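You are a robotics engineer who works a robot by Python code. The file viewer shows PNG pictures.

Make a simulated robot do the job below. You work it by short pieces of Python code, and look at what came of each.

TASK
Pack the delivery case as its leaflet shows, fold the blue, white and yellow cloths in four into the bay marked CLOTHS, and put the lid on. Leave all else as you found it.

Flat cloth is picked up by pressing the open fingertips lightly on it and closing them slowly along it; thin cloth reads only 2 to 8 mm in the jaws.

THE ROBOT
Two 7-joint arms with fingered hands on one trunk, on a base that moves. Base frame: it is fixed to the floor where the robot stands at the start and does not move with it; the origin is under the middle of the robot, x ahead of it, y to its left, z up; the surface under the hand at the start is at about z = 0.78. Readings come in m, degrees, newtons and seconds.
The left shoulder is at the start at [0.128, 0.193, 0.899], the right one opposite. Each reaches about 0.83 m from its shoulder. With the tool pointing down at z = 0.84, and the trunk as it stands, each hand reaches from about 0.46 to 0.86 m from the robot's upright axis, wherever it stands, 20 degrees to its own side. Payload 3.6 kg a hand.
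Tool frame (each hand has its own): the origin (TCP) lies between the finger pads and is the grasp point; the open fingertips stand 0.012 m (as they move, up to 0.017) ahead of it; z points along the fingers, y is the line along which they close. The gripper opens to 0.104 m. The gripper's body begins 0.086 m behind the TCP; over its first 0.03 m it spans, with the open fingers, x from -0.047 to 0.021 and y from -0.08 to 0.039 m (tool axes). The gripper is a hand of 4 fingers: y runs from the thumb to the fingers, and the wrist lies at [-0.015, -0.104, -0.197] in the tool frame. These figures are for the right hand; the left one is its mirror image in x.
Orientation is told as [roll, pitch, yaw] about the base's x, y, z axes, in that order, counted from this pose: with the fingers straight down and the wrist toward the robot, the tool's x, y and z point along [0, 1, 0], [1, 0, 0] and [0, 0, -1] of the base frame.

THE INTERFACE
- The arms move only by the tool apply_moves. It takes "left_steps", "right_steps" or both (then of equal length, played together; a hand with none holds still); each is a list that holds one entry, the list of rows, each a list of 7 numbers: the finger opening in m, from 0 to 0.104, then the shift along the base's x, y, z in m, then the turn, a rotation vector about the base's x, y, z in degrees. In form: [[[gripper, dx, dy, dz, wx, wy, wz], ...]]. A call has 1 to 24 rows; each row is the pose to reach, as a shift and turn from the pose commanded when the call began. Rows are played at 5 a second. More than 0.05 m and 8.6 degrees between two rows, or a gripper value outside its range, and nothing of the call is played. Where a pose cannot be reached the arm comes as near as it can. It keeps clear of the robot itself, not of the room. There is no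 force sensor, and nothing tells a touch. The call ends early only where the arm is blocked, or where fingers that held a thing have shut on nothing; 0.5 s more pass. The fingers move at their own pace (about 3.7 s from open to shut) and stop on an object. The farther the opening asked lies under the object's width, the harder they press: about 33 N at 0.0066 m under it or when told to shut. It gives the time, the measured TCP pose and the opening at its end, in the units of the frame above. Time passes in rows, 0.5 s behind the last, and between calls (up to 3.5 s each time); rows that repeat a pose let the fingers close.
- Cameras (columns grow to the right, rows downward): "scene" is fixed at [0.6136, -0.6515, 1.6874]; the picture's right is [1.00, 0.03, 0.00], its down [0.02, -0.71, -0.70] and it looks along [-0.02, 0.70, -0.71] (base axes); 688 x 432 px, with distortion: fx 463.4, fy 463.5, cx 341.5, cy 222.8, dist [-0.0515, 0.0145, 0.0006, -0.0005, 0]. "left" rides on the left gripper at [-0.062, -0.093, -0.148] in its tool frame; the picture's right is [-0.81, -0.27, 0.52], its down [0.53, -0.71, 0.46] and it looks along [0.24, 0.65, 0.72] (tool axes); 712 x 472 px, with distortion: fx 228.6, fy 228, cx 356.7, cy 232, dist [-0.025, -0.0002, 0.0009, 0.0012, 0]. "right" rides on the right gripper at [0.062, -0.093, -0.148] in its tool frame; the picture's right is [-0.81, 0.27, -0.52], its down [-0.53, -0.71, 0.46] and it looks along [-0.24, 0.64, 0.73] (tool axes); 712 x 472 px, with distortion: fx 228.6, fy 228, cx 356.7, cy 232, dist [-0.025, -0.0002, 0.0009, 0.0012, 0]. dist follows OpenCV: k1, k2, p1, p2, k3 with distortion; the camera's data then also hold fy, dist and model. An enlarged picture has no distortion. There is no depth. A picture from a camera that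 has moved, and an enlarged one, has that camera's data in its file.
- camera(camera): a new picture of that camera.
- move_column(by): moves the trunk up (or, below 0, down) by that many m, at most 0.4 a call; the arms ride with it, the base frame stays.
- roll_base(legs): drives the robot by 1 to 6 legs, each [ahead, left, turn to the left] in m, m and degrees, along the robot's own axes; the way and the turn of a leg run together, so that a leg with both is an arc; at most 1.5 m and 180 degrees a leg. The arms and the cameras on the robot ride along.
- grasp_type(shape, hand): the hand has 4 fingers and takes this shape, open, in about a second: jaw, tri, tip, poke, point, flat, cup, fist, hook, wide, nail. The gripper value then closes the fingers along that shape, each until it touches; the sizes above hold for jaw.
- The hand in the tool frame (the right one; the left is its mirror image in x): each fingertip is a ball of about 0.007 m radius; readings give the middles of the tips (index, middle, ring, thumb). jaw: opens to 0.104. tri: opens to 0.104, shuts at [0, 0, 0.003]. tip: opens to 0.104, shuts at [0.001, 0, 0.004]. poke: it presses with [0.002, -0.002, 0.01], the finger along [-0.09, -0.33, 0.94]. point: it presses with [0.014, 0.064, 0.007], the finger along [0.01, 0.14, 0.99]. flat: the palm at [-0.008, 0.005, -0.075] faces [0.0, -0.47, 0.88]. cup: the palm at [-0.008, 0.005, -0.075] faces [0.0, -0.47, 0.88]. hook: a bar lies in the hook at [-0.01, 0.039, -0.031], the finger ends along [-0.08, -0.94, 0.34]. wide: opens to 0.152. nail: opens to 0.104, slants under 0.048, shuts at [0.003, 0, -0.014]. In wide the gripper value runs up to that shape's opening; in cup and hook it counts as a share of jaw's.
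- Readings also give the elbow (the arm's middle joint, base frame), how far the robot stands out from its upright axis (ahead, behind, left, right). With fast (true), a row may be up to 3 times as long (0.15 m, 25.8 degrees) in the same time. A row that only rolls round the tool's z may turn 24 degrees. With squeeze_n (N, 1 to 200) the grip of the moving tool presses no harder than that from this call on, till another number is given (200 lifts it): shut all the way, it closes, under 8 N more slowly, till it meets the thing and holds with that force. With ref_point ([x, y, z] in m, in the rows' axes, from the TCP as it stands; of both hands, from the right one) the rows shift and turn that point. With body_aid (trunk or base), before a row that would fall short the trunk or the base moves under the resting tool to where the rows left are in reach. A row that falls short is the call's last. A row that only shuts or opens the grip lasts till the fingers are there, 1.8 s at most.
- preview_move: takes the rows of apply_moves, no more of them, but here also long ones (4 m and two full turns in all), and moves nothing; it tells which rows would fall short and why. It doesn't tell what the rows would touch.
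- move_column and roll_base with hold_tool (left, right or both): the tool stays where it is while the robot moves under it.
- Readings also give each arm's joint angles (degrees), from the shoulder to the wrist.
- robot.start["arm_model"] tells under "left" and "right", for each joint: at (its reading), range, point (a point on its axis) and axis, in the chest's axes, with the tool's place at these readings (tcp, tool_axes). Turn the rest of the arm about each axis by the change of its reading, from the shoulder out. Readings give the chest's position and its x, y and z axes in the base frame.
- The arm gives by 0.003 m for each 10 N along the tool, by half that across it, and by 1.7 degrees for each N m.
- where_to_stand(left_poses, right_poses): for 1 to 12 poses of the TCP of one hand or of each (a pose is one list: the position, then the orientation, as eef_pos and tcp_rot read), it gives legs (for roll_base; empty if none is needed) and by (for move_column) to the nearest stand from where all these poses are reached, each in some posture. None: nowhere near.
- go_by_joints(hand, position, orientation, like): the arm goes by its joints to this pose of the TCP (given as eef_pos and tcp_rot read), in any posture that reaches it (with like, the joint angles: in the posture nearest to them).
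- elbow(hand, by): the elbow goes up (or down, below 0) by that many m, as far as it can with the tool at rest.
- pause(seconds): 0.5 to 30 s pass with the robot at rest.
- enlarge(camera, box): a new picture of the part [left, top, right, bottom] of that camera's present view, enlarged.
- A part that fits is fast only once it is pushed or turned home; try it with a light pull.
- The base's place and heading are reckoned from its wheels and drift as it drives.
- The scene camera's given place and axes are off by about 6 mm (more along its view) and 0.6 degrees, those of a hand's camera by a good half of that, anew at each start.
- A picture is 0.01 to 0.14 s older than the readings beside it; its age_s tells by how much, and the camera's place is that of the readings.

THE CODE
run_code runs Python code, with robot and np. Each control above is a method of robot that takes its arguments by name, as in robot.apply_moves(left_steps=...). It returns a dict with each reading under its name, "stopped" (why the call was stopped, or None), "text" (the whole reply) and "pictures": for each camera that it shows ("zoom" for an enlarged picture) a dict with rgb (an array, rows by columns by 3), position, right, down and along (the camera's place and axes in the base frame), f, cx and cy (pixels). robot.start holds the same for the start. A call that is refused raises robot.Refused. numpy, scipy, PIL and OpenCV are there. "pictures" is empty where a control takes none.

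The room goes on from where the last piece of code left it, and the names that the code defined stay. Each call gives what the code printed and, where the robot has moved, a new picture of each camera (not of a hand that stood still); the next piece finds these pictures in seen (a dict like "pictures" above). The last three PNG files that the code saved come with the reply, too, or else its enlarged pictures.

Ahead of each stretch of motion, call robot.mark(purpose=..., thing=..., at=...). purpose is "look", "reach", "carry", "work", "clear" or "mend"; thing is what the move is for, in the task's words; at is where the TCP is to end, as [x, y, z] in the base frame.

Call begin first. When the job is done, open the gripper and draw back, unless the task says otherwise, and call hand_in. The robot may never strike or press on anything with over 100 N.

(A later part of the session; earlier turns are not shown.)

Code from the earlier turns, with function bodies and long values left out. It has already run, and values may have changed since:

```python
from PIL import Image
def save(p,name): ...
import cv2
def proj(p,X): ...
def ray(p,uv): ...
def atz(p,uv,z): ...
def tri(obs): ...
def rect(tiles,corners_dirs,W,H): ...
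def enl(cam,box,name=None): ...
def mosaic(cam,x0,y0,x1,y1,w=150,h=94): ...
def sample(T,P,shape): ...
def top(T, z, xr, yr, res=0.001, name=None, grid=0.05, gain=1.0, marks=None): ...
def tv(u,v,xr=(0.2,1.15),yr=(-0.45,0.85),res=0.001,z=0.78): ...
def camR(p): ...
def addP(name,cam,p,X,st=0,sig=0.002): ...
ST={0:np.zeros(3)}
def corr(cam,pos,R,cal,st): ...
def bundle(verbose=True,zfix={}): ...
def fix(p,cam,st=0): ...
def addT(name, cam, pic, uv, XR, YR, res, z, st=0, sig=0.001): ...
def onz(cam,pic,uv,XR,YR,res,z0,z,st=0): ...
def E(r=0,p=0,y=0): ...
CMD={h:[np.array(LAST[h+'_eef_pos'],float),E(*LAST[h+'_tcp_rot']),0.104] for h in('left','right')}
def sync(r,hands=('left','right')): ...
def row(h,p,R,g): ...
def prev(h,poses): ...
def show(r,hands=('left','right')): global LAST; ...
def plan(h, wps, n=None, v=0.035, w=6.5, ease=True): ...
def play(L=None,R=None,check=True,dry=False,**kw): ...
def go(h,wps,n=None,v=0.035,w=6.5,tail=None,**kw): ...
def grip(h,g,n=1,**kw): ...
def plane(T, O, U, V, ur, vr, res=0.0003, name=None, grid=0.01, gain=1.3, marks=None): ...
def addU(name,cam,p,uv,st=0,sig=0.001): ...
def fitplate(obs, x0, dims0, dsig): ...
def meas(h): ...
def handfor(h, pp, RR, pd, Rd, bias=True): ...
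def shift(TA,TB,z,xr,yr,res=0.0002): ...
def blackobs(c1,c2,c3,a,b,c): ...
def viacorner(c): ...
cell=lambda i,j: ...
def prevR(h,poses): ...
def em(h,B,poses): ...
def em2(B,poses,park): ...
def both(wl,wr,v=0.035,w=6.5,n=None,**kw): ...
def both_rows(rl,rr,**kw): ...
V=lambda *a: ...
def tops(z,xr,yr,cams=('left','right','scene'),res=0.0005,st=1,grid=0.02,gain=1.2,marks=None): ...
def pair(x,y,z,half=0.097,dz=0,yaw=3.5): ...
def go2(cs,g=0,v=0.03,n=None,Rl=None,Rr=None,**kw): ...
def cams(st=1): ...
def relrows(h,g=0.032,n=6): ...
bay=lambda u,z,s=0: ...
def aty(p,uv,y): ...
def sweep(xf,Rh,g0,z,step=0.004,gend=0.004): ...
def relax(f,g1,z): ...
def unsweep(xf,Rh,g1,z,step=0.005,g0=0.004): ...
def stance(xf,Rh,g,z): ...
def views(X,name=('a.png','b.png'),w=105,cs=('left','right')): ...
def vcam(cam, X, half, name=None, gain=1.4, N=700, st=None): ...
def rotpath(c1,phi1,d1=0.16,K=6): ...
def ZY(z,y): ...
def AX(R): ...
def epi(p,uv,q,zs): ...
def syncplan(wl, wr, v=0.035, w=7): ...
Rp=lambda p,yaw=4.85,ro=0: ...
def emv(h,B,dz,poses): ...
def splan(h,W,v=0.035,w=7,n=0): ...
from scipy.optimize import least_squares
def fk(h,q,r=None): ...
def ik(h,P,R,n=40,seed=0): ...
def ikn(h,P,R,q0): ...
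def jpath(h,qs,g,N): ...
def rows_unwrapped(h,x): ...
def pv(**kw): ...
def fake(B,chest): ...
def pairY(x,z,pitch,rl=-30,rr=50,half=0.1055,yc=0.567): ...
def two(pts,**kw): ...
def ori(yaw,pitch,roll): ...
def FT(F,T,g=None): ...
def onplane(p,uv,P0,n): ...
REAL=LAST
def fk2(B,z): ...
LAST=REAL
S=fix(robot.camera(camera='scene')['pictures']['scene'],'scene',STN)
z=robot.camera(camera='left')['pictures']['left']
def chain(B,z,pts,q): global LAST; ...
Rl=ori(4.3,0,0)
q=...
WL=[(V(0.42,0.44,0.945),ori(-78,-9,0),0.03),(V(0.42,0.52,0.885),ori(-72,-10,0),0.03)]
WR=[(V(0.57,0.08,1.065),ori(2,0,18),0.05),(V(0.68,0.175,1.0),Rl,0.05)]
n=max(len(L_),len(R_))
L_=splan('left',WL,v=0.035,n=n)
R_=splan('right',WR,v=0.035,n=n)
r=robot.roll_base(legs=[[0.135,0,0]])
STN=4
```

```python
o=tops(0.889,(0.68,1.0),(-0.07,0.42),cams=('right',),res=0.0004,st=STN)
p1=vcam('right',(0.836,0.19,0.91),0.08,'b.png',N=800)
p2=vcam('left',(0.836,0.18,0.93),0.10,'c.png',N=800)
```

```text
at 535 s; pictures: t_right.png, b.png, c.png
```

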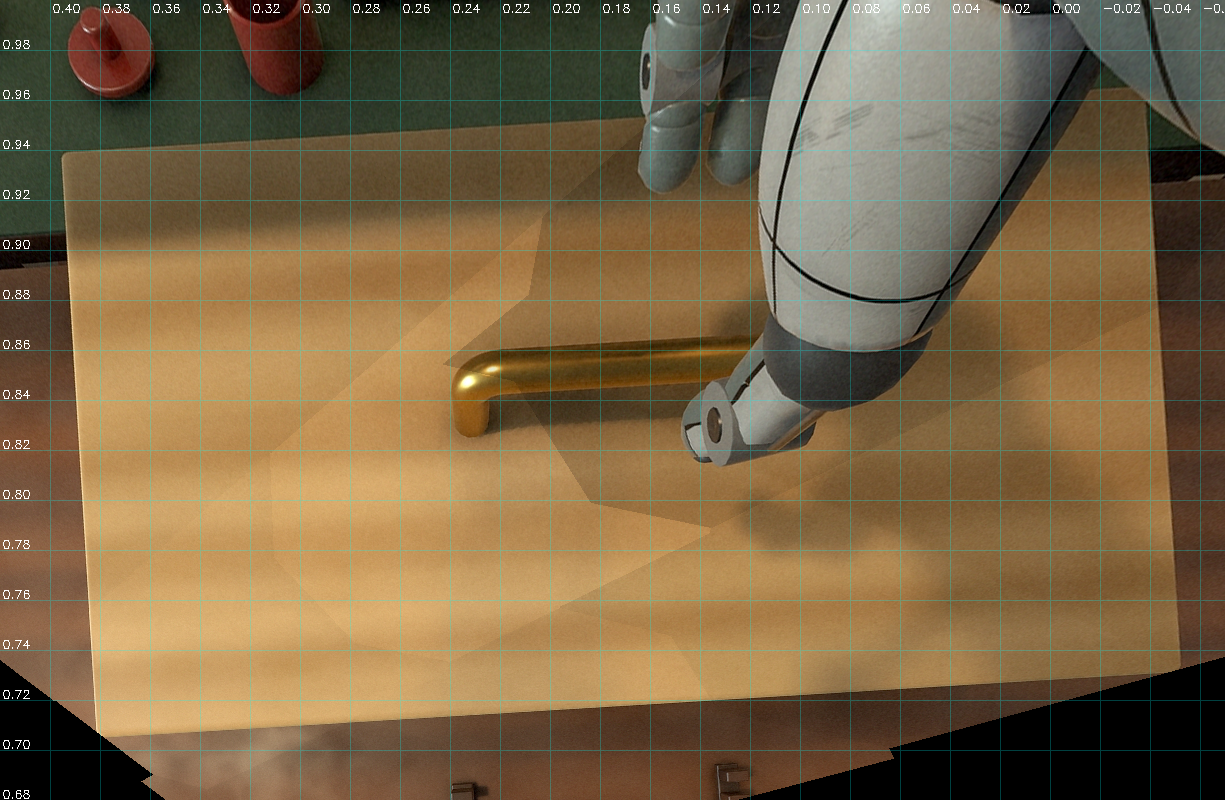

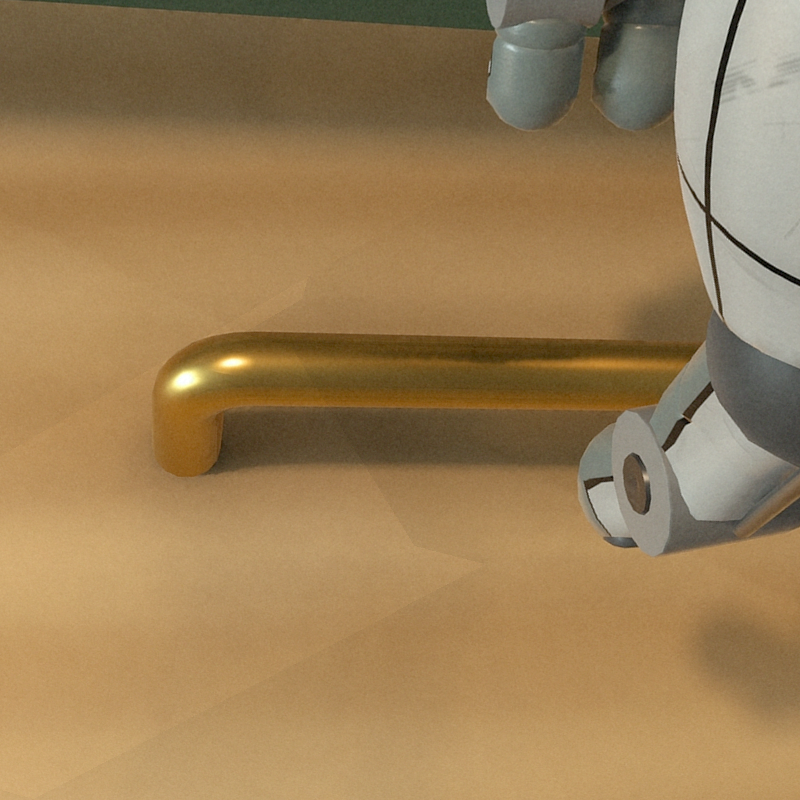

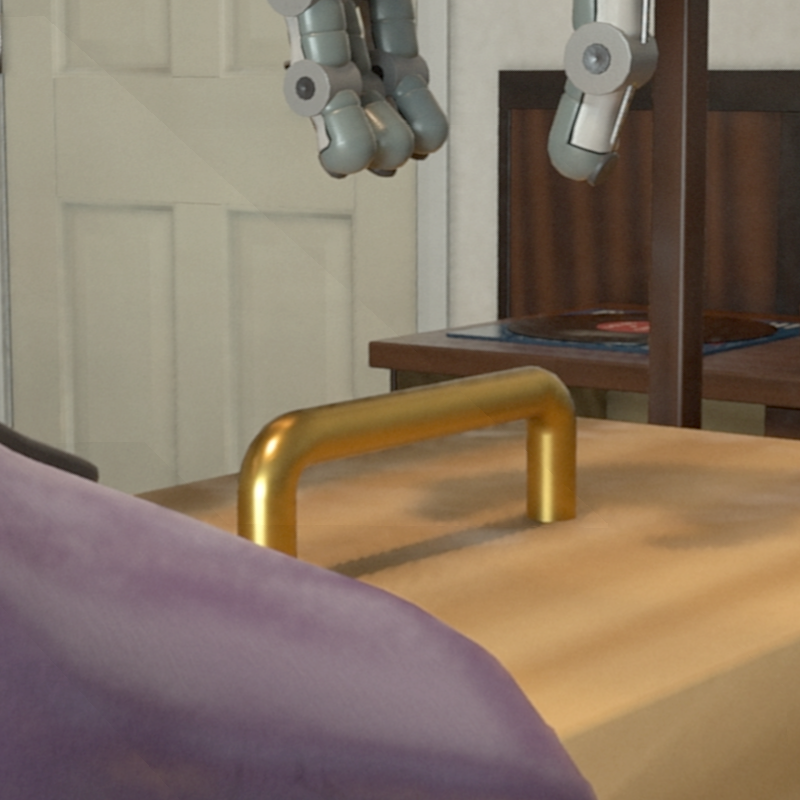

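```python
Rl=ori(3.55,0,0);G=V(0.8353,0.1720,0.9245)
robot.mark(purpose='reach',thing='lid',at=G.tolist())
x=splan('right',[(V(0.833,0.172,0.96),Rl,0.04),(G,Rl,0.04)],v=0.025)
x+=[(G,Rl,0.0)]*2
r=play(R=x,squeeze_n=33)
print(r['right_fingertips'])
p1=vcam('right',(0.836,0.18,0.92),0.06,'b.png',N=700)
p2=vcam('left',(0.836,0.18,0.93),0.07,'c.png',N=700)
```

```text
t 540.0 stopped: None base [0.0861, 0.3933, -0.3] chest [0.151, 0.3942, 1.1157]
  right [0.8348, 0.1719, 0.9243] [-0.1, 0.3, 3.7] w 0.0031 q [117.6, 28.1, -73.9, 50.2, 66.5, -62.8, 18.7] el [0.454, 0.078, 1.089]
  err right [-0.5 -0.1 -0.2] [-0.1  0.3  0.2]
[[0.0062, 0.0099, 0.0024], [-0.0101, 0.0012, 0.0], [-0.0272, 0.0064, -0.001], [0.0018, 0.0025, -0.0015]]
at 540 s; pictures: scene, right, b.png, c.png
```

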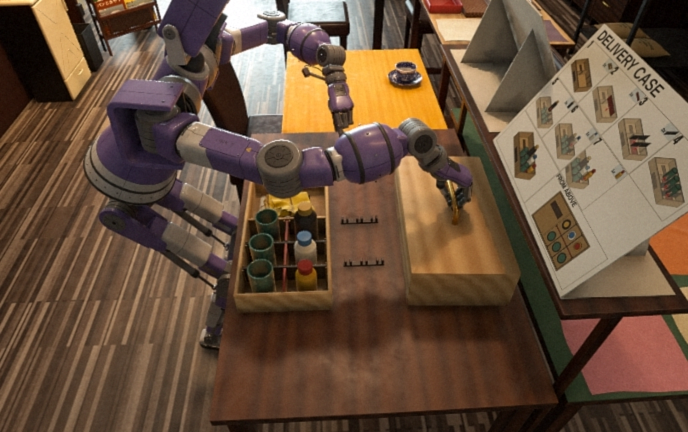

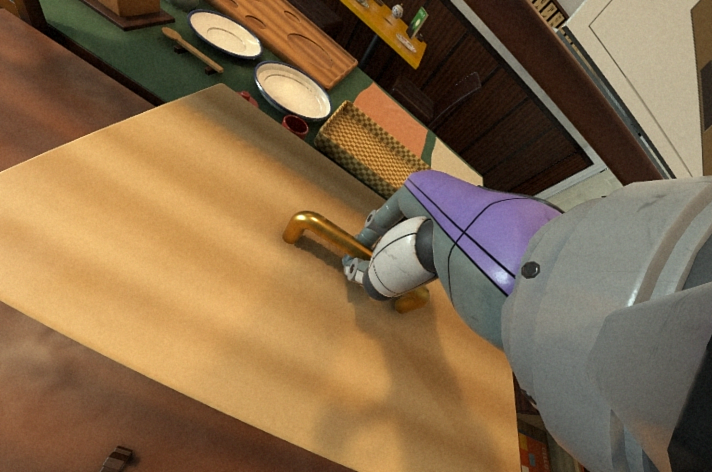

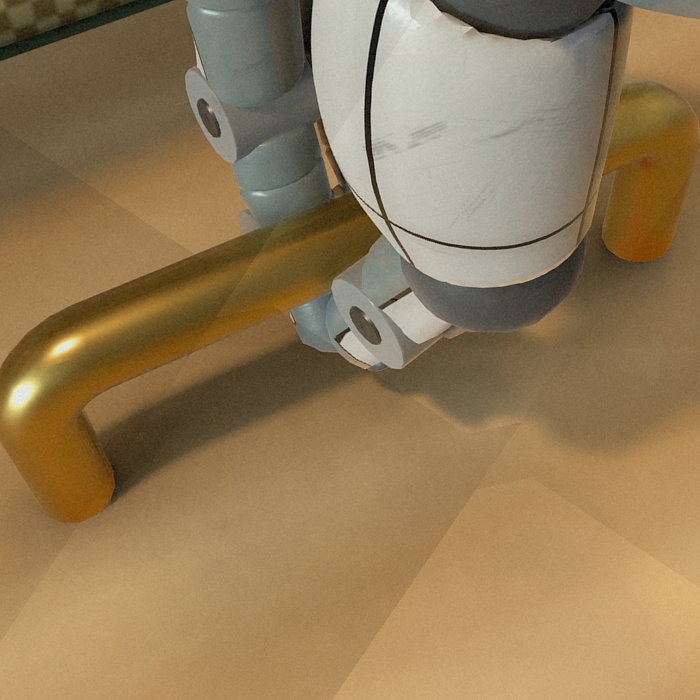

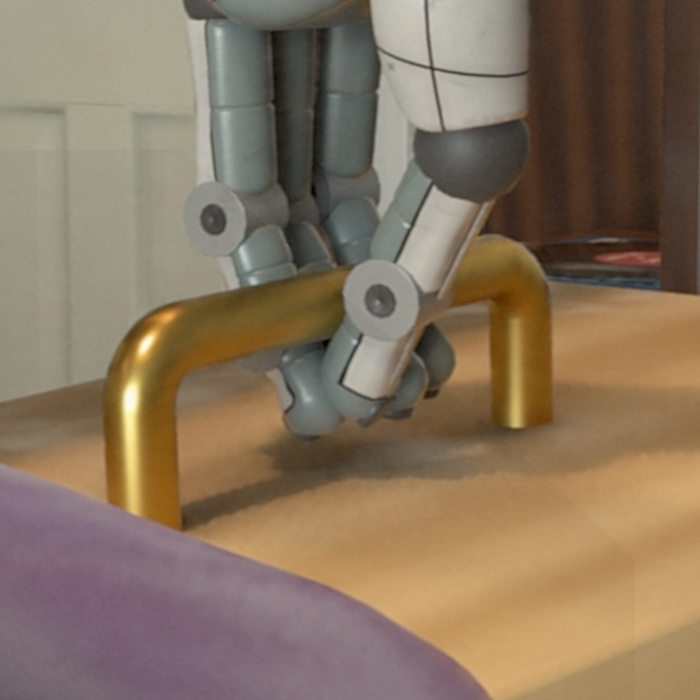

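```python
ps=vcam('scene',(0.83,0.18,0.85),0.26,'a.png',N=1000)
pl=vcam('left',(0.76,0.15,0.85),0.17,'c.png',N=900)
o=tops(0.899,(0.68,1.0),(-0.07,0.42),cams=('right',),res=0.0004,st=STN)
```

```text
at 540 s; pictures: a.png, c.png, t_right.png
```

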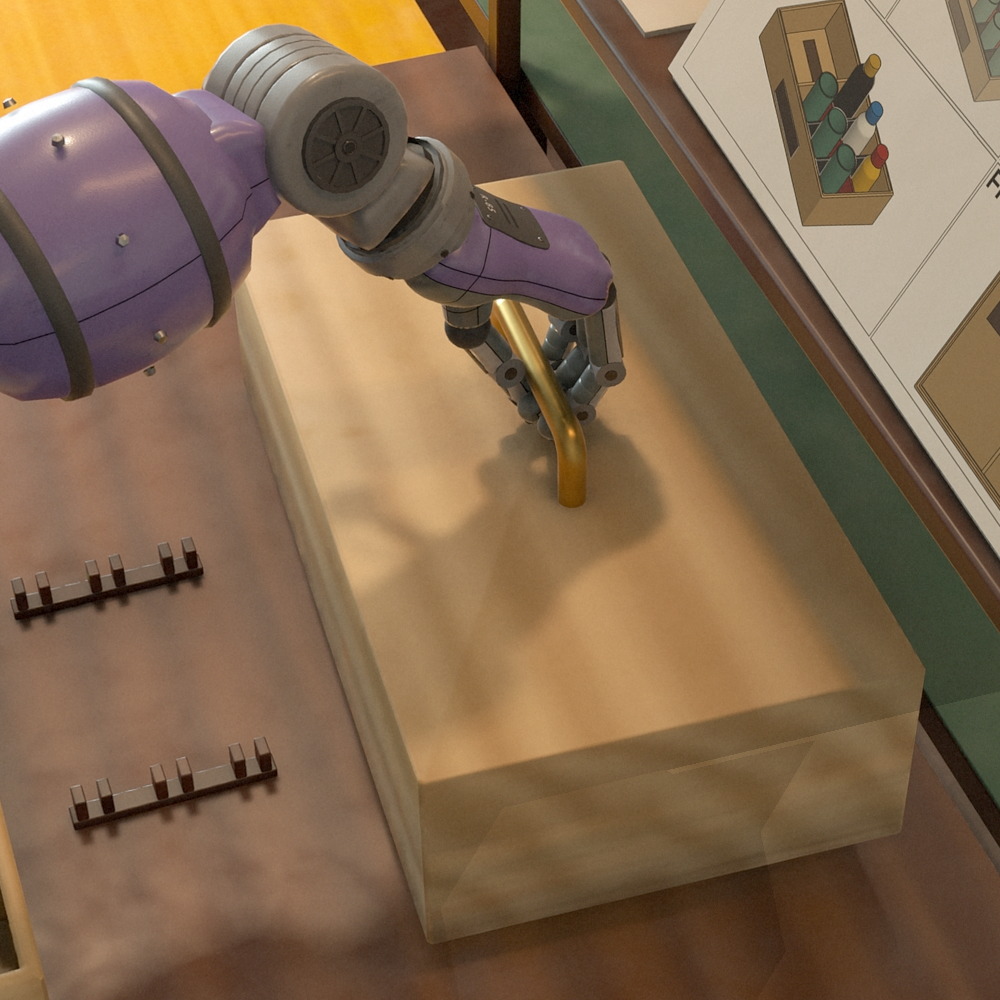

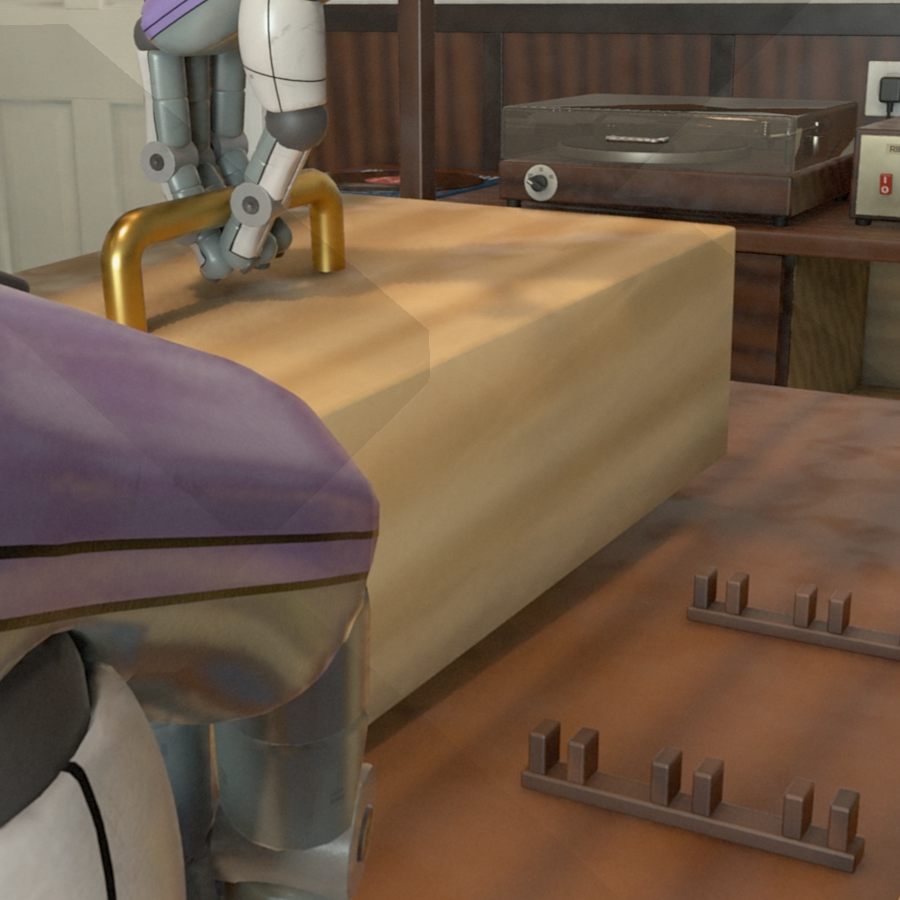

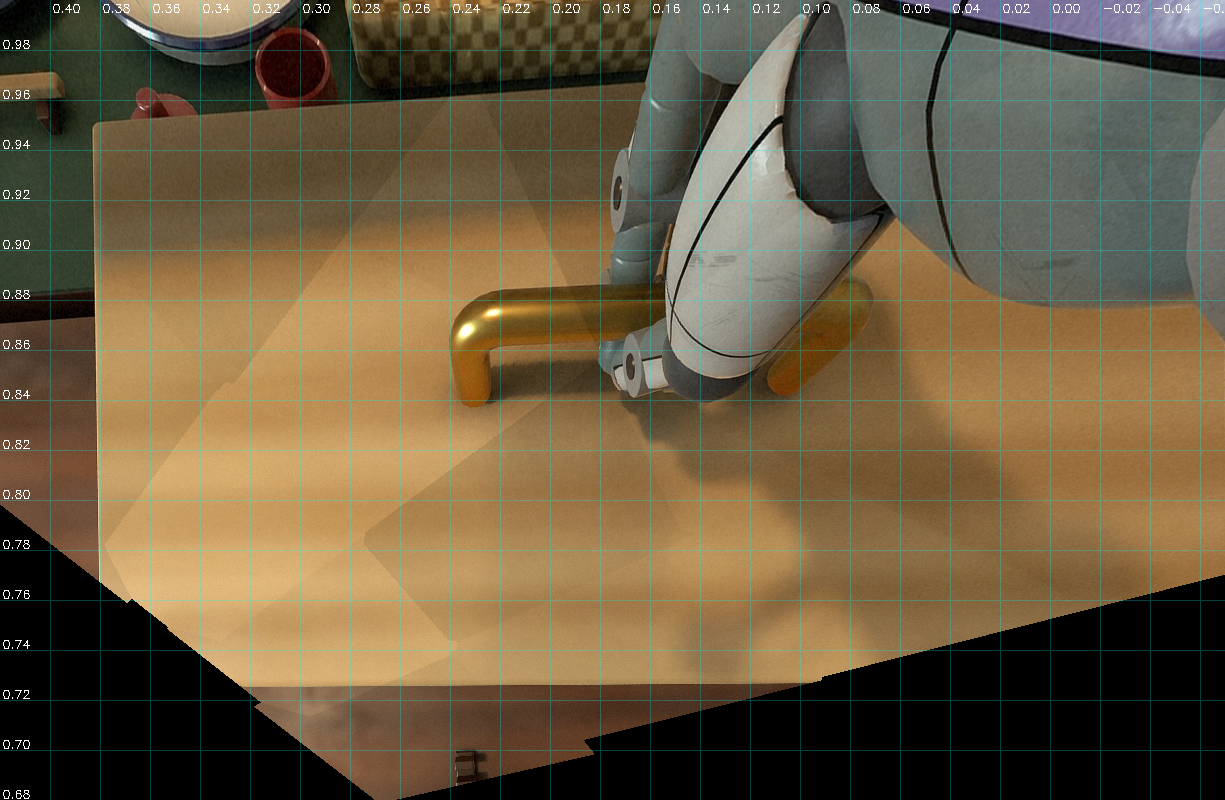

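```python
EDG={'tN':((-1,-1,0),(-1,1,0)),'tF':((1,-1,0),(1,1,0)),'tL':((-1,1,0),(1,1,0)),'tR':((-1,-1,0),(1,-1,0)),
     'bN':((-1,-1,-1),(-1,1,-1)),'bF':((1,-1,-1),(1,1,-1)),'bL':((-1,1,-1),(1,1,-1)),'bR':((-1,-1,-1),(1,-1,-1)),
     'vNL':((-1,1,0),(-1,1,-1)),'vNR':((-1,-1,0),(-1,-1,-1)),'vFL':((1,1,0),(1,1,-1)),'vFR':((1,-1,0),(1,-1,-1))}
def bedge(pose,dim,e):
    R=E(*pose[3:6]);s=V(dim[0]/2,dim[1]/2,dim[2]);return [pose[:3]+R.apply(s*np.array(c,float)) for c in EDG[e]]
def shots(cam,st=None,box=None):
    st=STN if st is None else st
    if cam=='scene': T=mosaic(cam,*(box or (220,120,530,330)),w=115,h=72)
    else: T=mosaic(cam,*(box or (0,0,712,472)),w=200,h=133)
    return fix(T,cam,st)
def findedge(T,pose,dim,e,t0,t1,rng,n=14,thr=5):
    a,b=bedge(pose,dim,e);d=(b-a)/np.linalg.norm(b-a);o=T[0]['position'];out=[]
    for t in np.linspace(t0,t1,n):
        X=a+t*(b-a);v=X-o;dist=np.linalg.norm(v);nn=np.cross(v,d);nn/=np.linalg.norm(nn)
        step=0.0001;s=np.arange(-rng,rng+1e-9,step);l=np.linspace(-0.002,0.002,9)
        P=(X+s[None,:,None]*nn+l[:,None,None]*d).reshape(-1,3)
        im=sample(T,P,(len(l),len(s))).astype(float)
        if (im.sum(2)==0).any(): continue
        pr_=im.mean(0);sg=max(2.5,dist*0.0005/step)
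        g=np.linalg.norm(gaussian_filter1d(pr_,sg,axis=0,order=1,mode='nearest'),axis=1)*sg*2.5
        k=g.argmax()
        if g[k]<thr or k<2 or k>len(s)-3: continue
        Y=X+s[k]*nn;out.append((e,o,(Y-o)/np.linalg.norm(Y-o),Y))
    return out
from scipy.ndimage import gaussian_filter1d
def eres(pose,dim,obs):
    c={};r=[]
    for e,o,u,_ in obs:
        if e not in c: c[e]=bedge(pose,dim,e)
        a,b=c[e];n=np.cross(u,b-a);r.append((a-o)@n/np.linalg.norm(n))
    return np.array(r)
def fitbox(views,pose,dim,free=(0,1,2,3,4,5),rngs=(0.012,0.005,0.002),verbose=True):
    x=np.r_[pose,dim].astype(float);free=list(free);sc=np.array([1,1,1,200,200,200,1,1,1.])[free]
    for rng in rngs:
        obs=[];tag=[]
        for i,(T,es) in enumerate(views):
            for e,(t0,t1) in es.items():
                o=findedge(T,x[:6],x[6:],e.rstrip('_'),t0,t1,rng);obs+=o;tag+=[(i,e)]*len(o)
        def f(p):
            y=x.copy();y[free]+=p*sc;return np.r_[eres(y[:6],y[6:],obs),p*0.003]
        s=least_squares(f,np.zeros(len(free)),loss='cauchy',f_scale=max(0.0005,rng/8));x[free]+=s.x*sc
    r=eres(x[:6],x[6:],obs)
    if verbose:
        print('pose',x[:3].round(4),x[3:6].round(2),'dim',x[6:].round(4))
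        print('  ',[(k,sum(t==k for t in tag),round(float(np.median([r[i] for i,t in enumerate(tag) if t==k]))*1000,1),round(float(np.std([r[i] for i,t in enumerate(tag) if t==k]))*1000,1)) for k in dict.fromkeys(tag)])
    return x[:6],x[6:]
def over(T,X,half,boxes,name,N=900,gain=1.4):
    q=T[0];X=np.array(X,float);a=X-q['position'];d=np.linalg.norm(a);a/=d
    up=np.array([0,0,1.]) if abs(a[2])<0.85 else np.array([1.,0,0])
    rt=np.cross(a,up);rt/=np.linalg.norm(rt);dn=np.cross(a,rt)
    g=np.linspace(-half,half,N);gx,gy=np.meshgrid(g,g)
    out=sample(T,X+gx.reshape(-1,1)*rt+gy.reshape(-1,1)*dn,(N,N));out=np.ascontiguousarray((255*(out/255.)**(1/gain)).astype(np.uint8))
    p=dict(position=q['position'],right=rt,down=dn,along=a,f=d*(N-1)/(2*half),cx=(N-1)/2,cy=(N-1)/2)
    for (pose,dim),col in zip(boxes,[(0,255,255),(255,0,255),(255,255,255)]):
        for e in EDG:
            A,B=bedge(pose,dim,e);P=A+np.linspace(0,1,41)[:,None]*(B-A);P=P[(P-p['position'])@a>0.02]
            if len(P):
              for uv in proj(p,P):
                if 0<=uv[0]<N and 0<=uv[1]<N: cv2.circle(out,(int(round(uv[0])),int(round(uv[1]))),1,col,-1)
    Image.fromarray(out).save(name);p['rgb']=out;return p
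LD=V(0.2335,0.4315,0.111)
TR=shots('right');TL=shots('left',box=(150,0,712,300));TS=shots('scene')
# start from the scene corners
def pnp(p,cs,pose,dim):
    def f(x):
        R=E(*x[3:]);s=V(dim[0]/2,dim[1]/2,dim[2]);return np.concatenate([proj(p,x[:3]+R.apply(s*np.array(c,float)))[0]-uv for c,uv in cs])
    s=least_squares(f,pose,x_scale=[1,1,1,200,200,200]);print(s.x.round(4),s.fun.round(1));return s.x
P0=pnp(ps,[((-1,-1,0),(418,782)),((1,-1,0),(925,667)),((1,1,0),(622,160)),((-1,-1,-1),(431,945)),((1,-1,-1),(901,832))],np.array([0.84,0.17,0.9,0,0,3]),LD)
```

```text
[ 0.8476  0.1746  0.9038 -3.0303 -0.3724  1.284 ] [ 0.8  0.6 -0.   0.4  0.2  0.4 -1.7 -0.1  0.7 -1.3]
at 540 s; pictures: 2630_zoom.png, 2631_zoom.png, 2632_zoom.png
```

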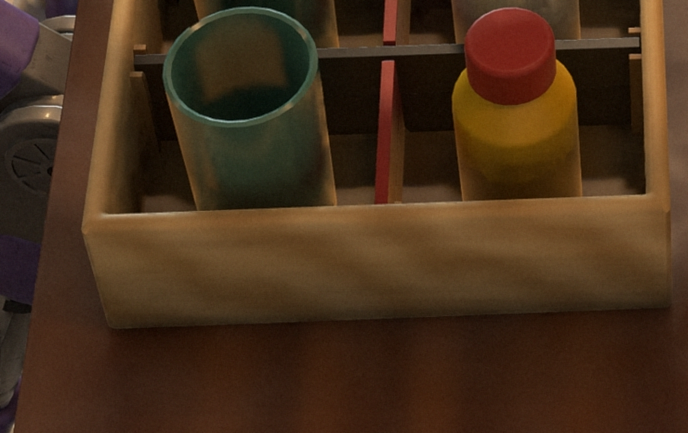

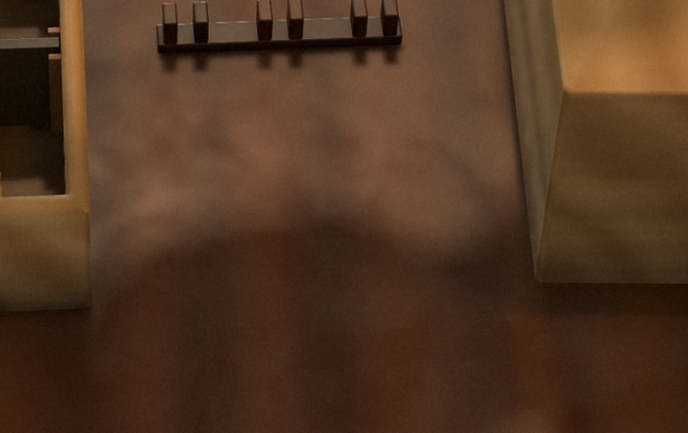

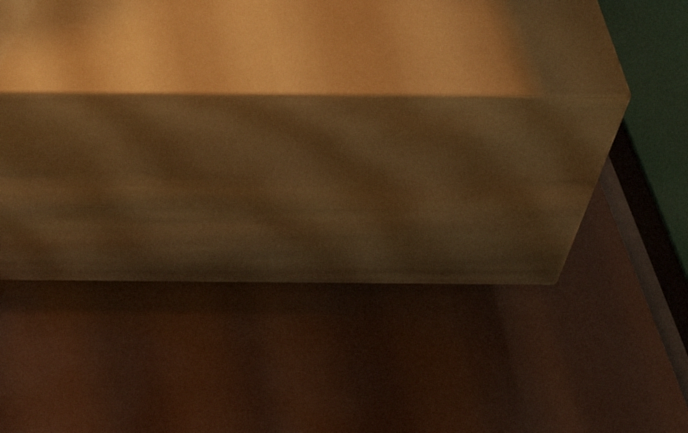

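```python
P1=P0+np.array([-0.005,-0.005,0,0,0,-0.6])
ER={'tF':(0.55,0.98),'tL':(0.3,0.97),'tN':(0.35,0.8),'tR':(0.1,0.6)}
Pr,_=fitbox([(TR,ER)],P1,LD)
EL={'tN':(0.02,0.45),'bN':(0.05,0.6),'vNR':(0.1,0.9),'tR':(0.05,0.8)}
Prl,_=fitbox([(TR,ER),(TL,EL)],Pr,LD)
_=fitbox([(TR,ER),(TL,EL)],Pr,LD,free=range(9))
ES={'tF':(0.02,0.98),'tL':(0.7,0.98),'tN':(0.02,0.8),'tR':(0.05,0.95),'bR':(0.05,0.95),'bN':(0.02,0.8),'vFR':(0.1,0.9)}
Pss,_=fitbox([(TS,ES)],P0,LD,rngs=(0.004,0.002))
_=fitbox([(TS,ES)],P0,LD,rngs=(0.004,0.002),free=(0,1,2,3,4,5,6,8))
over(TR,(0.82,0.19,0.9),0.3,[(Prl,LD)],'a.png');over(TL,(0.76,0.15,0.85),0.17,[(Prl,LD)],'b.png');over(TS,(0.83,0.18,0.85),0.26,[(Pss,LD)],'c.png');
```

```text
pose [0.8434 0.1716 0.9037] [-2.87 -0.22  0.6 ] dim [0.2335 0.4315 0.111 ]
   [((0, 'tF'), 11, -0.0, 0.1), ((0, 'tL'), 13, 0.0, 0.0), ((0, 'tN'), 13, -0.0, 0.0), ((0, 'tR'), 13, 0.0, 0.2)]
pose [0.8433 0.1712 0.9036] [-2.79 -0.34  0.63] dim [0.2335 0.4315 0.111 ]
   [((0, 'tF'), 11, 0.1, 0.1), ((0, 'tL'), 13, 0.2, 0.1), ((0, 'tN'), 13, -0.1, 0.0), ((0, 'tR'), 13, -0.2, 0.2), ((1, 'tN'), 14, 1.0, 0.6), ((1, 'bN'), 13, -0.1, 0.1), ((1, 'vNR'), 14, 0.0, 0.1), ((1, 'tR'), 14, 0.1, 0.2)]
pose [0.8439 0.1714 0.9026] [-2.94 -0.5   0.66] dim [0.2344 0.434  0.1101]
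   [((0, 'tF'), 11, -0.0, 0.2), ((0, 'tL'), 13, 0.0, 0.2), ((0, 'tN'), 13, -0.0, 0.1), ((0, 'tR'), 13, -0.1, 0.2), ((1, 'tN'), 14, 0.1, 0.5), ((1, 'bN'), 14, 0.0, 0.1), ((1, 'vNR'), 14, -0.1, 0.1), ((1, 'tR'), 14, -0.1, 0.3)]
pose [0.8473 0.1737 0.9049] [-2.69 -0.2   1.3 ] dim [0.2335 0.4315 0.111 ]
   [((0, 'tF'), 14, 0.1, 0.1), ((0, 'tL'), 14, -0.0, 0.1), ((0, 'tN'), 14, 0.0, 0.1), ((0, 'tR'), 14, -0.1, 0.4), ((0, 'bR'), 14, 0.1, 0.1), ((0, 'bN'), 14, 0.0, 0.4), ((0, 'vFR'), 14, 0.0, 0.0)]
pose [0.8467 0.1721 0.9065] [-2.78 -0.19  1.26] dim [0.233  0.4315 0.1103]
   [((0, 'tF'), 14, -0.1, 0.1), ((0, 'tL'), 14, -0.0, 0.1), ((0, 'tN'), 14, -0.0, 0.1), ((0, 'tR'), 14, -0.1, 0.4), ((0, 'bR'), 14, -0.0, 0.1), ((0, 'bN'), 14, 0.0, 0.3), ((0, 'vFR'), 14, -0.1, 0.0)]
at 540 s; pictures: a.png, b.png, c.png
```

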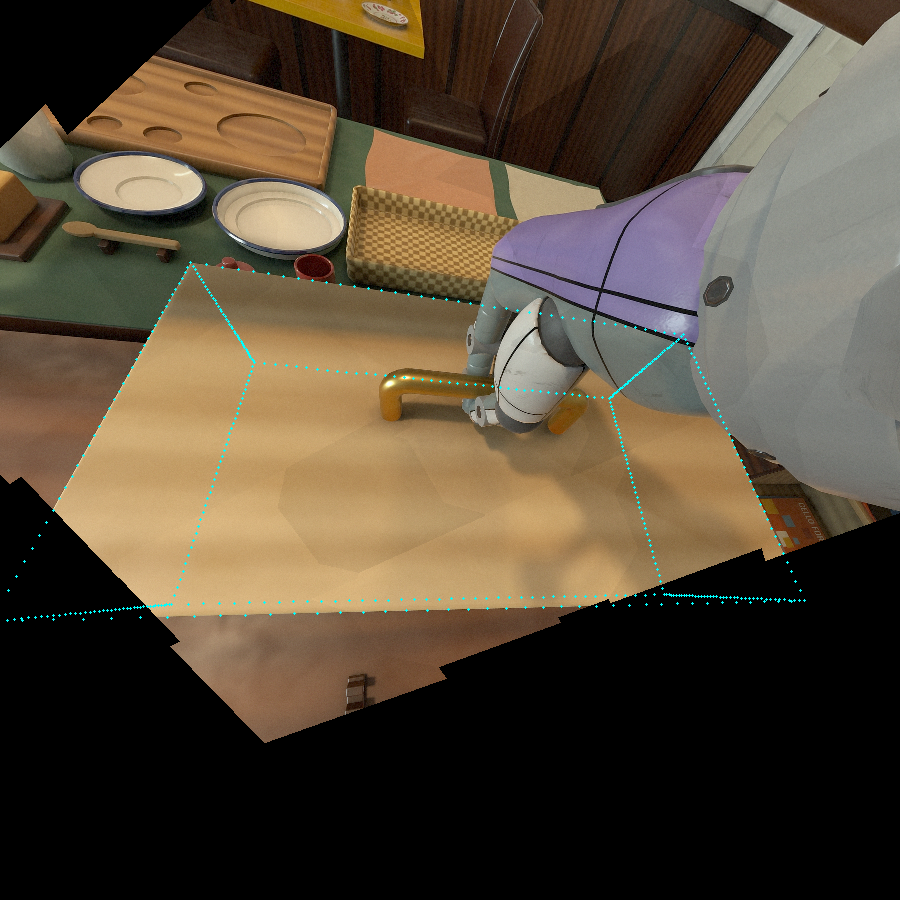

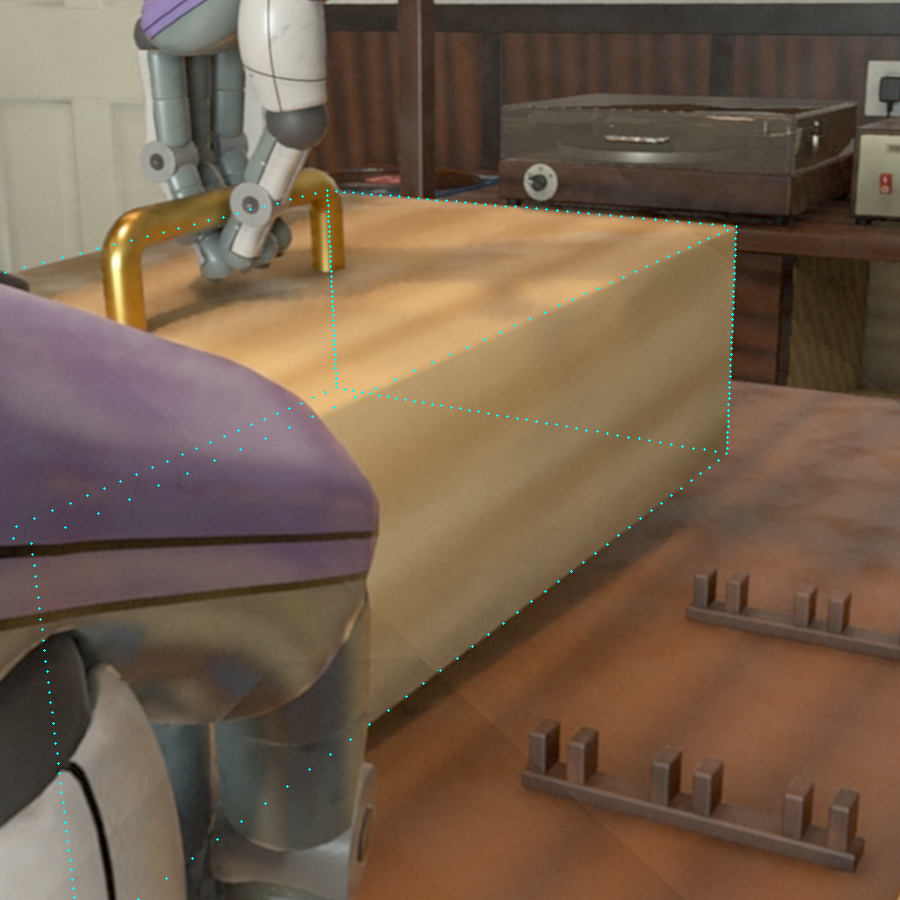

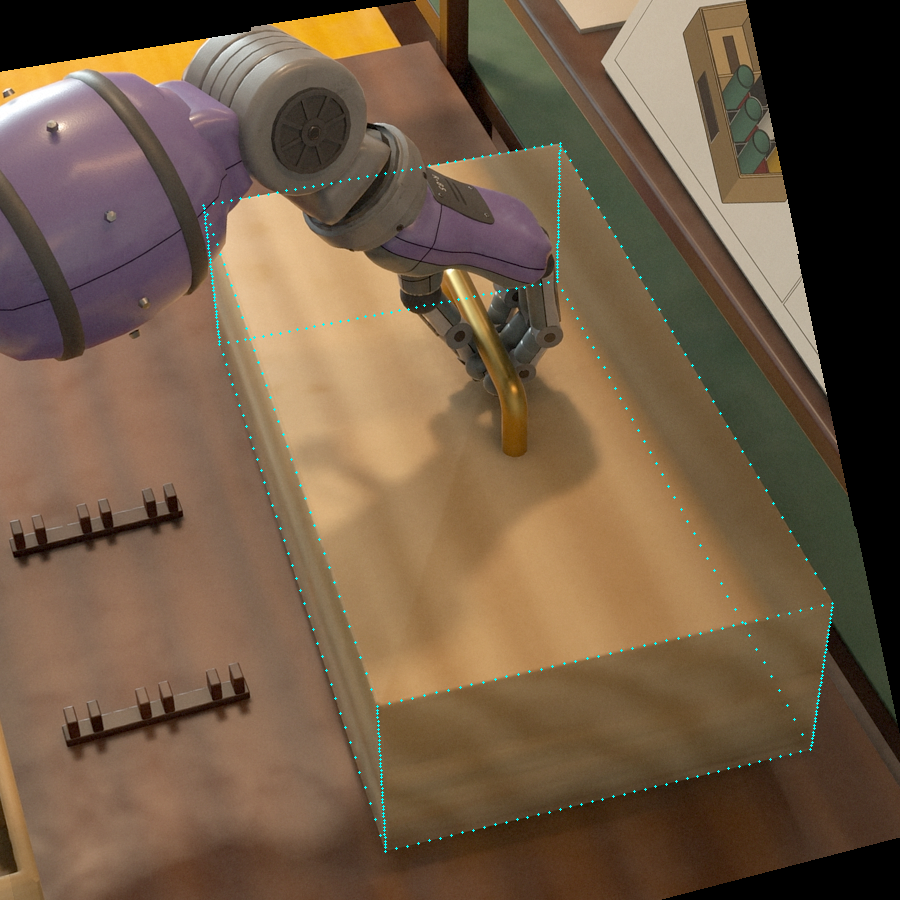

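```python
LD=V(0.234,0.433,0.1105)
Prl,_=fitbox([(TR,ER),(TL,EL)],Pr,LD)
def inhand(pose,r=None):
    r=r or LAST;p=np.array(r['right_eef_pos']);R=E(*r['right_tcp_rot']);return R.inv().apply(pose[:3]-p),R.inv()*E(*pose[3:])
def handat(pos,eul,IH):
    R=E(*eul)*IH[1].inv();return V(*pos)-R.apply(IH[0]),R
IH=inhand(Prl);print(IH[0],IH[1].as_euler('xyz',degrees=True))
CD=V(0.218,0.419,0.060);C0=np.array([0.4375,0.148,0.838,0,0,4.85])
a=over(TS,(0.44,0.15,0.82),0.24,[(C0,CD)],'a.png',N=1000)
b=over(TL,(0.43,0.35,0.82),0.13,[(C0,CD)],'b.png',N=1000)
c=vcam('left',(0.53,0.365,0.83),0.025,'c.png')
```

```text
pose [0.8436 0.1713 0.903 ] [-2.9  -0.51  0.65] dim [0.234  0.433  0.1105]
   [((0, 'tF'), 11, 0.1, 0.1), ((0, 'tL'), 13, 0.1, 0.2), ((0, 'tN'), 13, -0.0, 0.0), ((0, 'tR'), 13, -0.2, 0.2), ((1, 'tN'), 14, 0.3, 0.5), ((1, 'bN'), 14, -0.1, 0.1), ((1, 'vNR'), 14, 0.0, 0.1), ((1, 'tR'), 14, 0.0, 0.3)]
[ 0.0088598  -0.0011282  -0.02129965] [-2.78223653 -0.79982096 -3.05213969]
at 540 s; pictures: a.png, b.png, c.png
```

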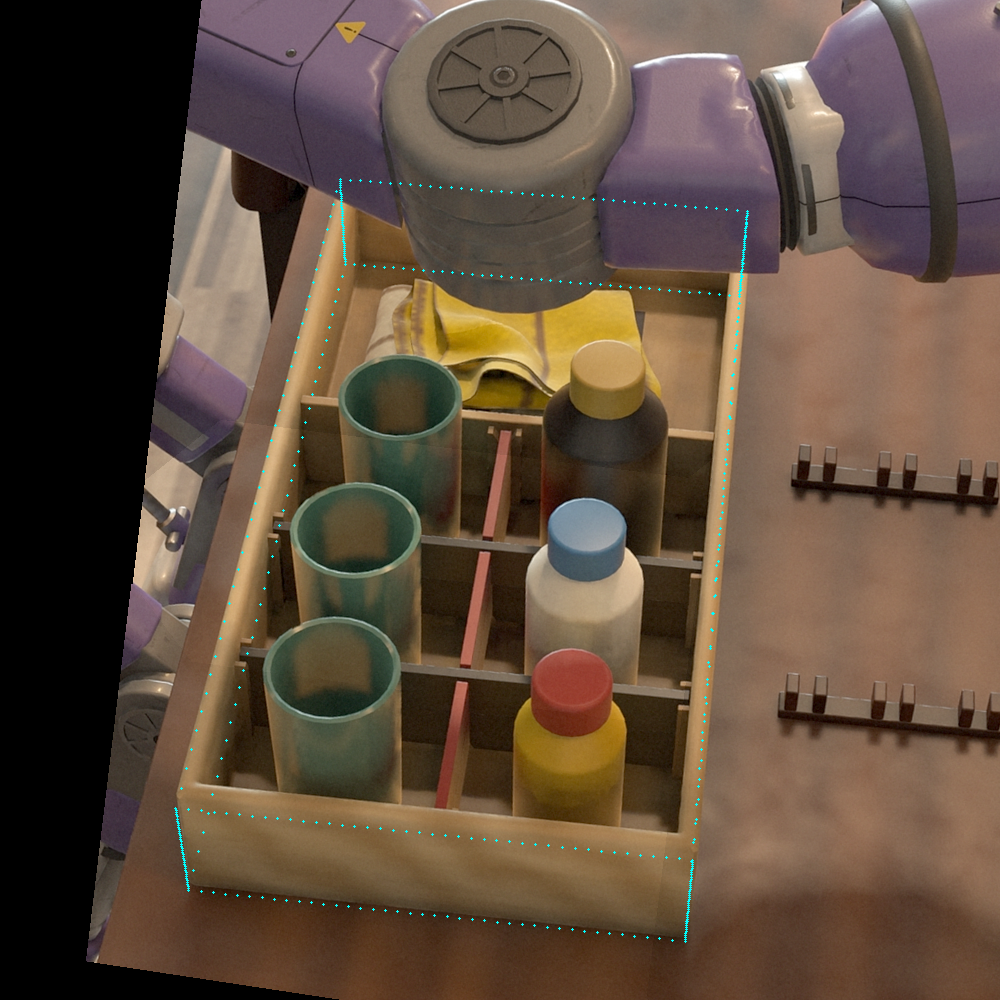

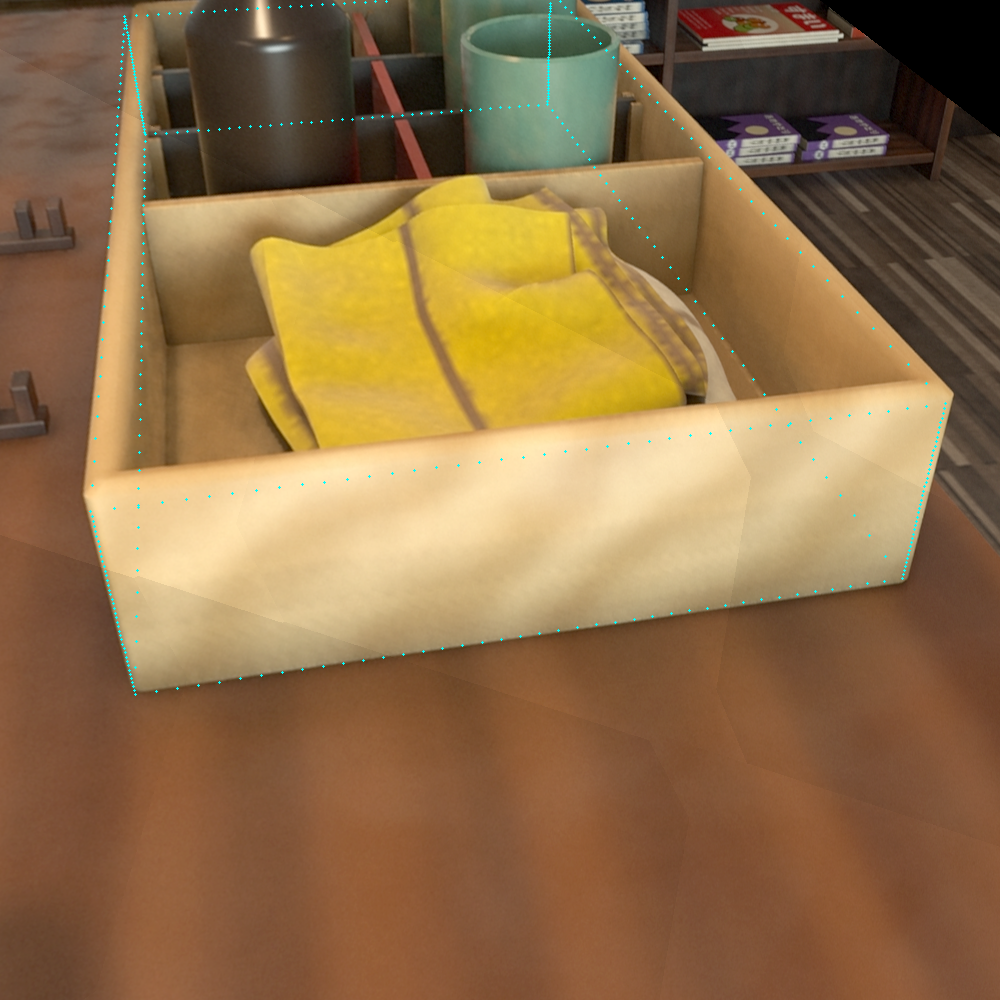

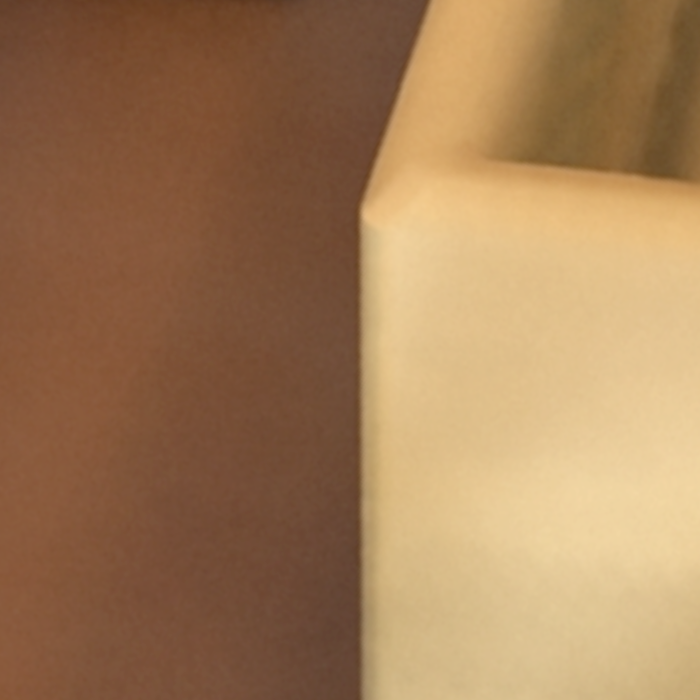

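```python
CD=V(0.219,0.419,0.064);C0=np.array([0.4375,0.148,0.842,0,0,4.85])
ECS={'bR':(0.05,0.95),'vNR':(0.15,0.9),'vFR':(0.15,0.9),'tN':(0.03,0.9),'tF':(0.03,0.8)}
ECL={'bL':(0.05,0.95),'vNL':(0.15,0.9),'vFL':(0.15,0.9),'tN':(0.45,0.97),'tF':(0.05,0.97)}
Cs,d=fitbox([(TS,ECS)],C0,CD,free=(0,1,5,6),rngs=(0.004,0.002))
Cl,d=fitbox([(TL,ECL)],C0,CD,free=(0,1,5,6),rngs=(0.004,0.002))
Cl,d=fitbox([(TL,ECL)],C0,CD,free=(0,1,2,5,6),rngs=(0.004,0.002))
W=[((0.840,0.170,0.955),(-0.8,0,1.5)),((0.795,0.165,1.03),(0,0,3)),((0.70,0.155,1.062),(0,0,4.3)),((0.60,0.148,1.062),(0,0,4.7))]
x=splan('right',[(*handat(p,e,IH),0) for p,e in W],v=0.028);print(len(x),x[-1][0],x[-1][1].as_euler('xyz',degrees=True))
print(pv(right=x))
```

```text
pose [0.4386 0.1505 0.842 ] [0.   0.   4.67] dim [0.2198 0.419  0.064 ]
   [((0, 'bR'), 14, -0.1, 0.1), ((0, 'vNR'), 14, 0.2, 0.1), ((0, 'vFR'), 14, -0.1, 0.5), ((0, 'tN'), 14, 0.1, 0.0), ((0, 'tF'), 14, -0.1, 0.1)]
pose [0.4348 0.148  0.842 ] [0.   0.   4.13] dim [0.2196 0.419  0.064 ]
   [((0, 'bL'), 14, 0.1, 0.1), ((0, 'vNL'), 14, -0.1, 0.0), ((0, 'vFL'), 14, 0.0, 0.1), ((0, 'tN'), 14, 0.2, 0.1), ((0, 'tF'), 14, -0.1, 0.1)]
pose [0.4353 0.1505 0.8441] [0.   0.   4.11] dim [0.2172 0.419  0.064 ]
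   [((0, 'bL'), 14, 0.0, 0.0), ((0, 'vNL'), 14, 0.0, 0.0), ((0, 'vFL'), 14, 0.0, 0.1), ((0, 'tN'), 14, -0.0, 0.1), ((0, 'tF'), 14, -0.0, 0.0)]
16 [0.59145145 0.14691015 1.08342844] [2.82105378 0.64965183 7.7875599 ]
every row is in reach
at 540 s; pictures: scene
```

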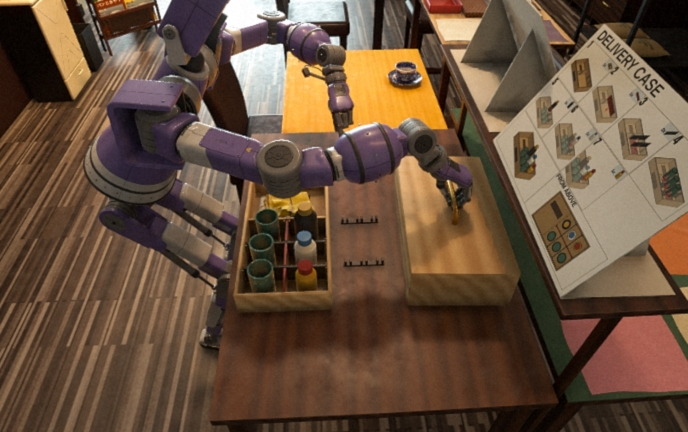

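```python
robot.mark(purpose='carry',thing='lid',at=[0.43,0.147,1.083])
r=play(R=x);print(r['right_fingertips'])
def lidnow(IH):
    p=np.array(LAST['right_eef_pos']);R=E(*LAST['right_tcp_rot']);return np.r_[p+R.apply(IH[0]),(R*IH[1]).as_euler('xyz',degrees=True)]
TR=shots('right')
Pr,_=fitbox([(TR,ER)],lidnow(IH),LD);IH2=inhand(Pr);print(IH2[0],IH2[1].as_euler('xyz',degrees=True))
over(TR,Pr[:3],0.3,[(Pr,LD)],'a.png');pl=vcam('left',(0.55,0.25,0.93),0.22,'b.png',N=900)
```

```text
t 544.2 stopped: None base [0.0861, 0.3933, -0.3] chest [0.1508, 0.3942, 1.116]
  right [0.591, 0.147, 1.0845] [2.9, 0.6, 7.7] w 0.002 q [129.0, 64.9, -63.3, 112.5, 83.9, -89.4, 39.7] el [0.318, -0.071, 1.136]
  err right [-0.5  0.1  1.1] [ 0.1 -0.  -0.1]
[[0.004, 0.0095, 0.0042], [-0.0117, 0.0013, -0.0003], [-0.0278, 0.0057, 0.0004], [0.0005, 0.0021, -0.0004]]
pose [0.5998 0.1467 1.0634] [-1.53  0.1   5.02] dim [0.234  0.433  0.1105]
   [((0, 'tF'), 14, 0.0, 0.0), ((0, 'tL'), 13, 0.0, 0.0), ((0, 'tN'), 11, -0.0, 0.2), ((0, 'tR'), 10, -0.0, 0.7)]
[ 0.00887333 -0.0025065  -0.02088525] [-4.4032321  -0.63604818 -2.6505671 ]
at 544 s; pictures: scene, right, a.png, b.png
```

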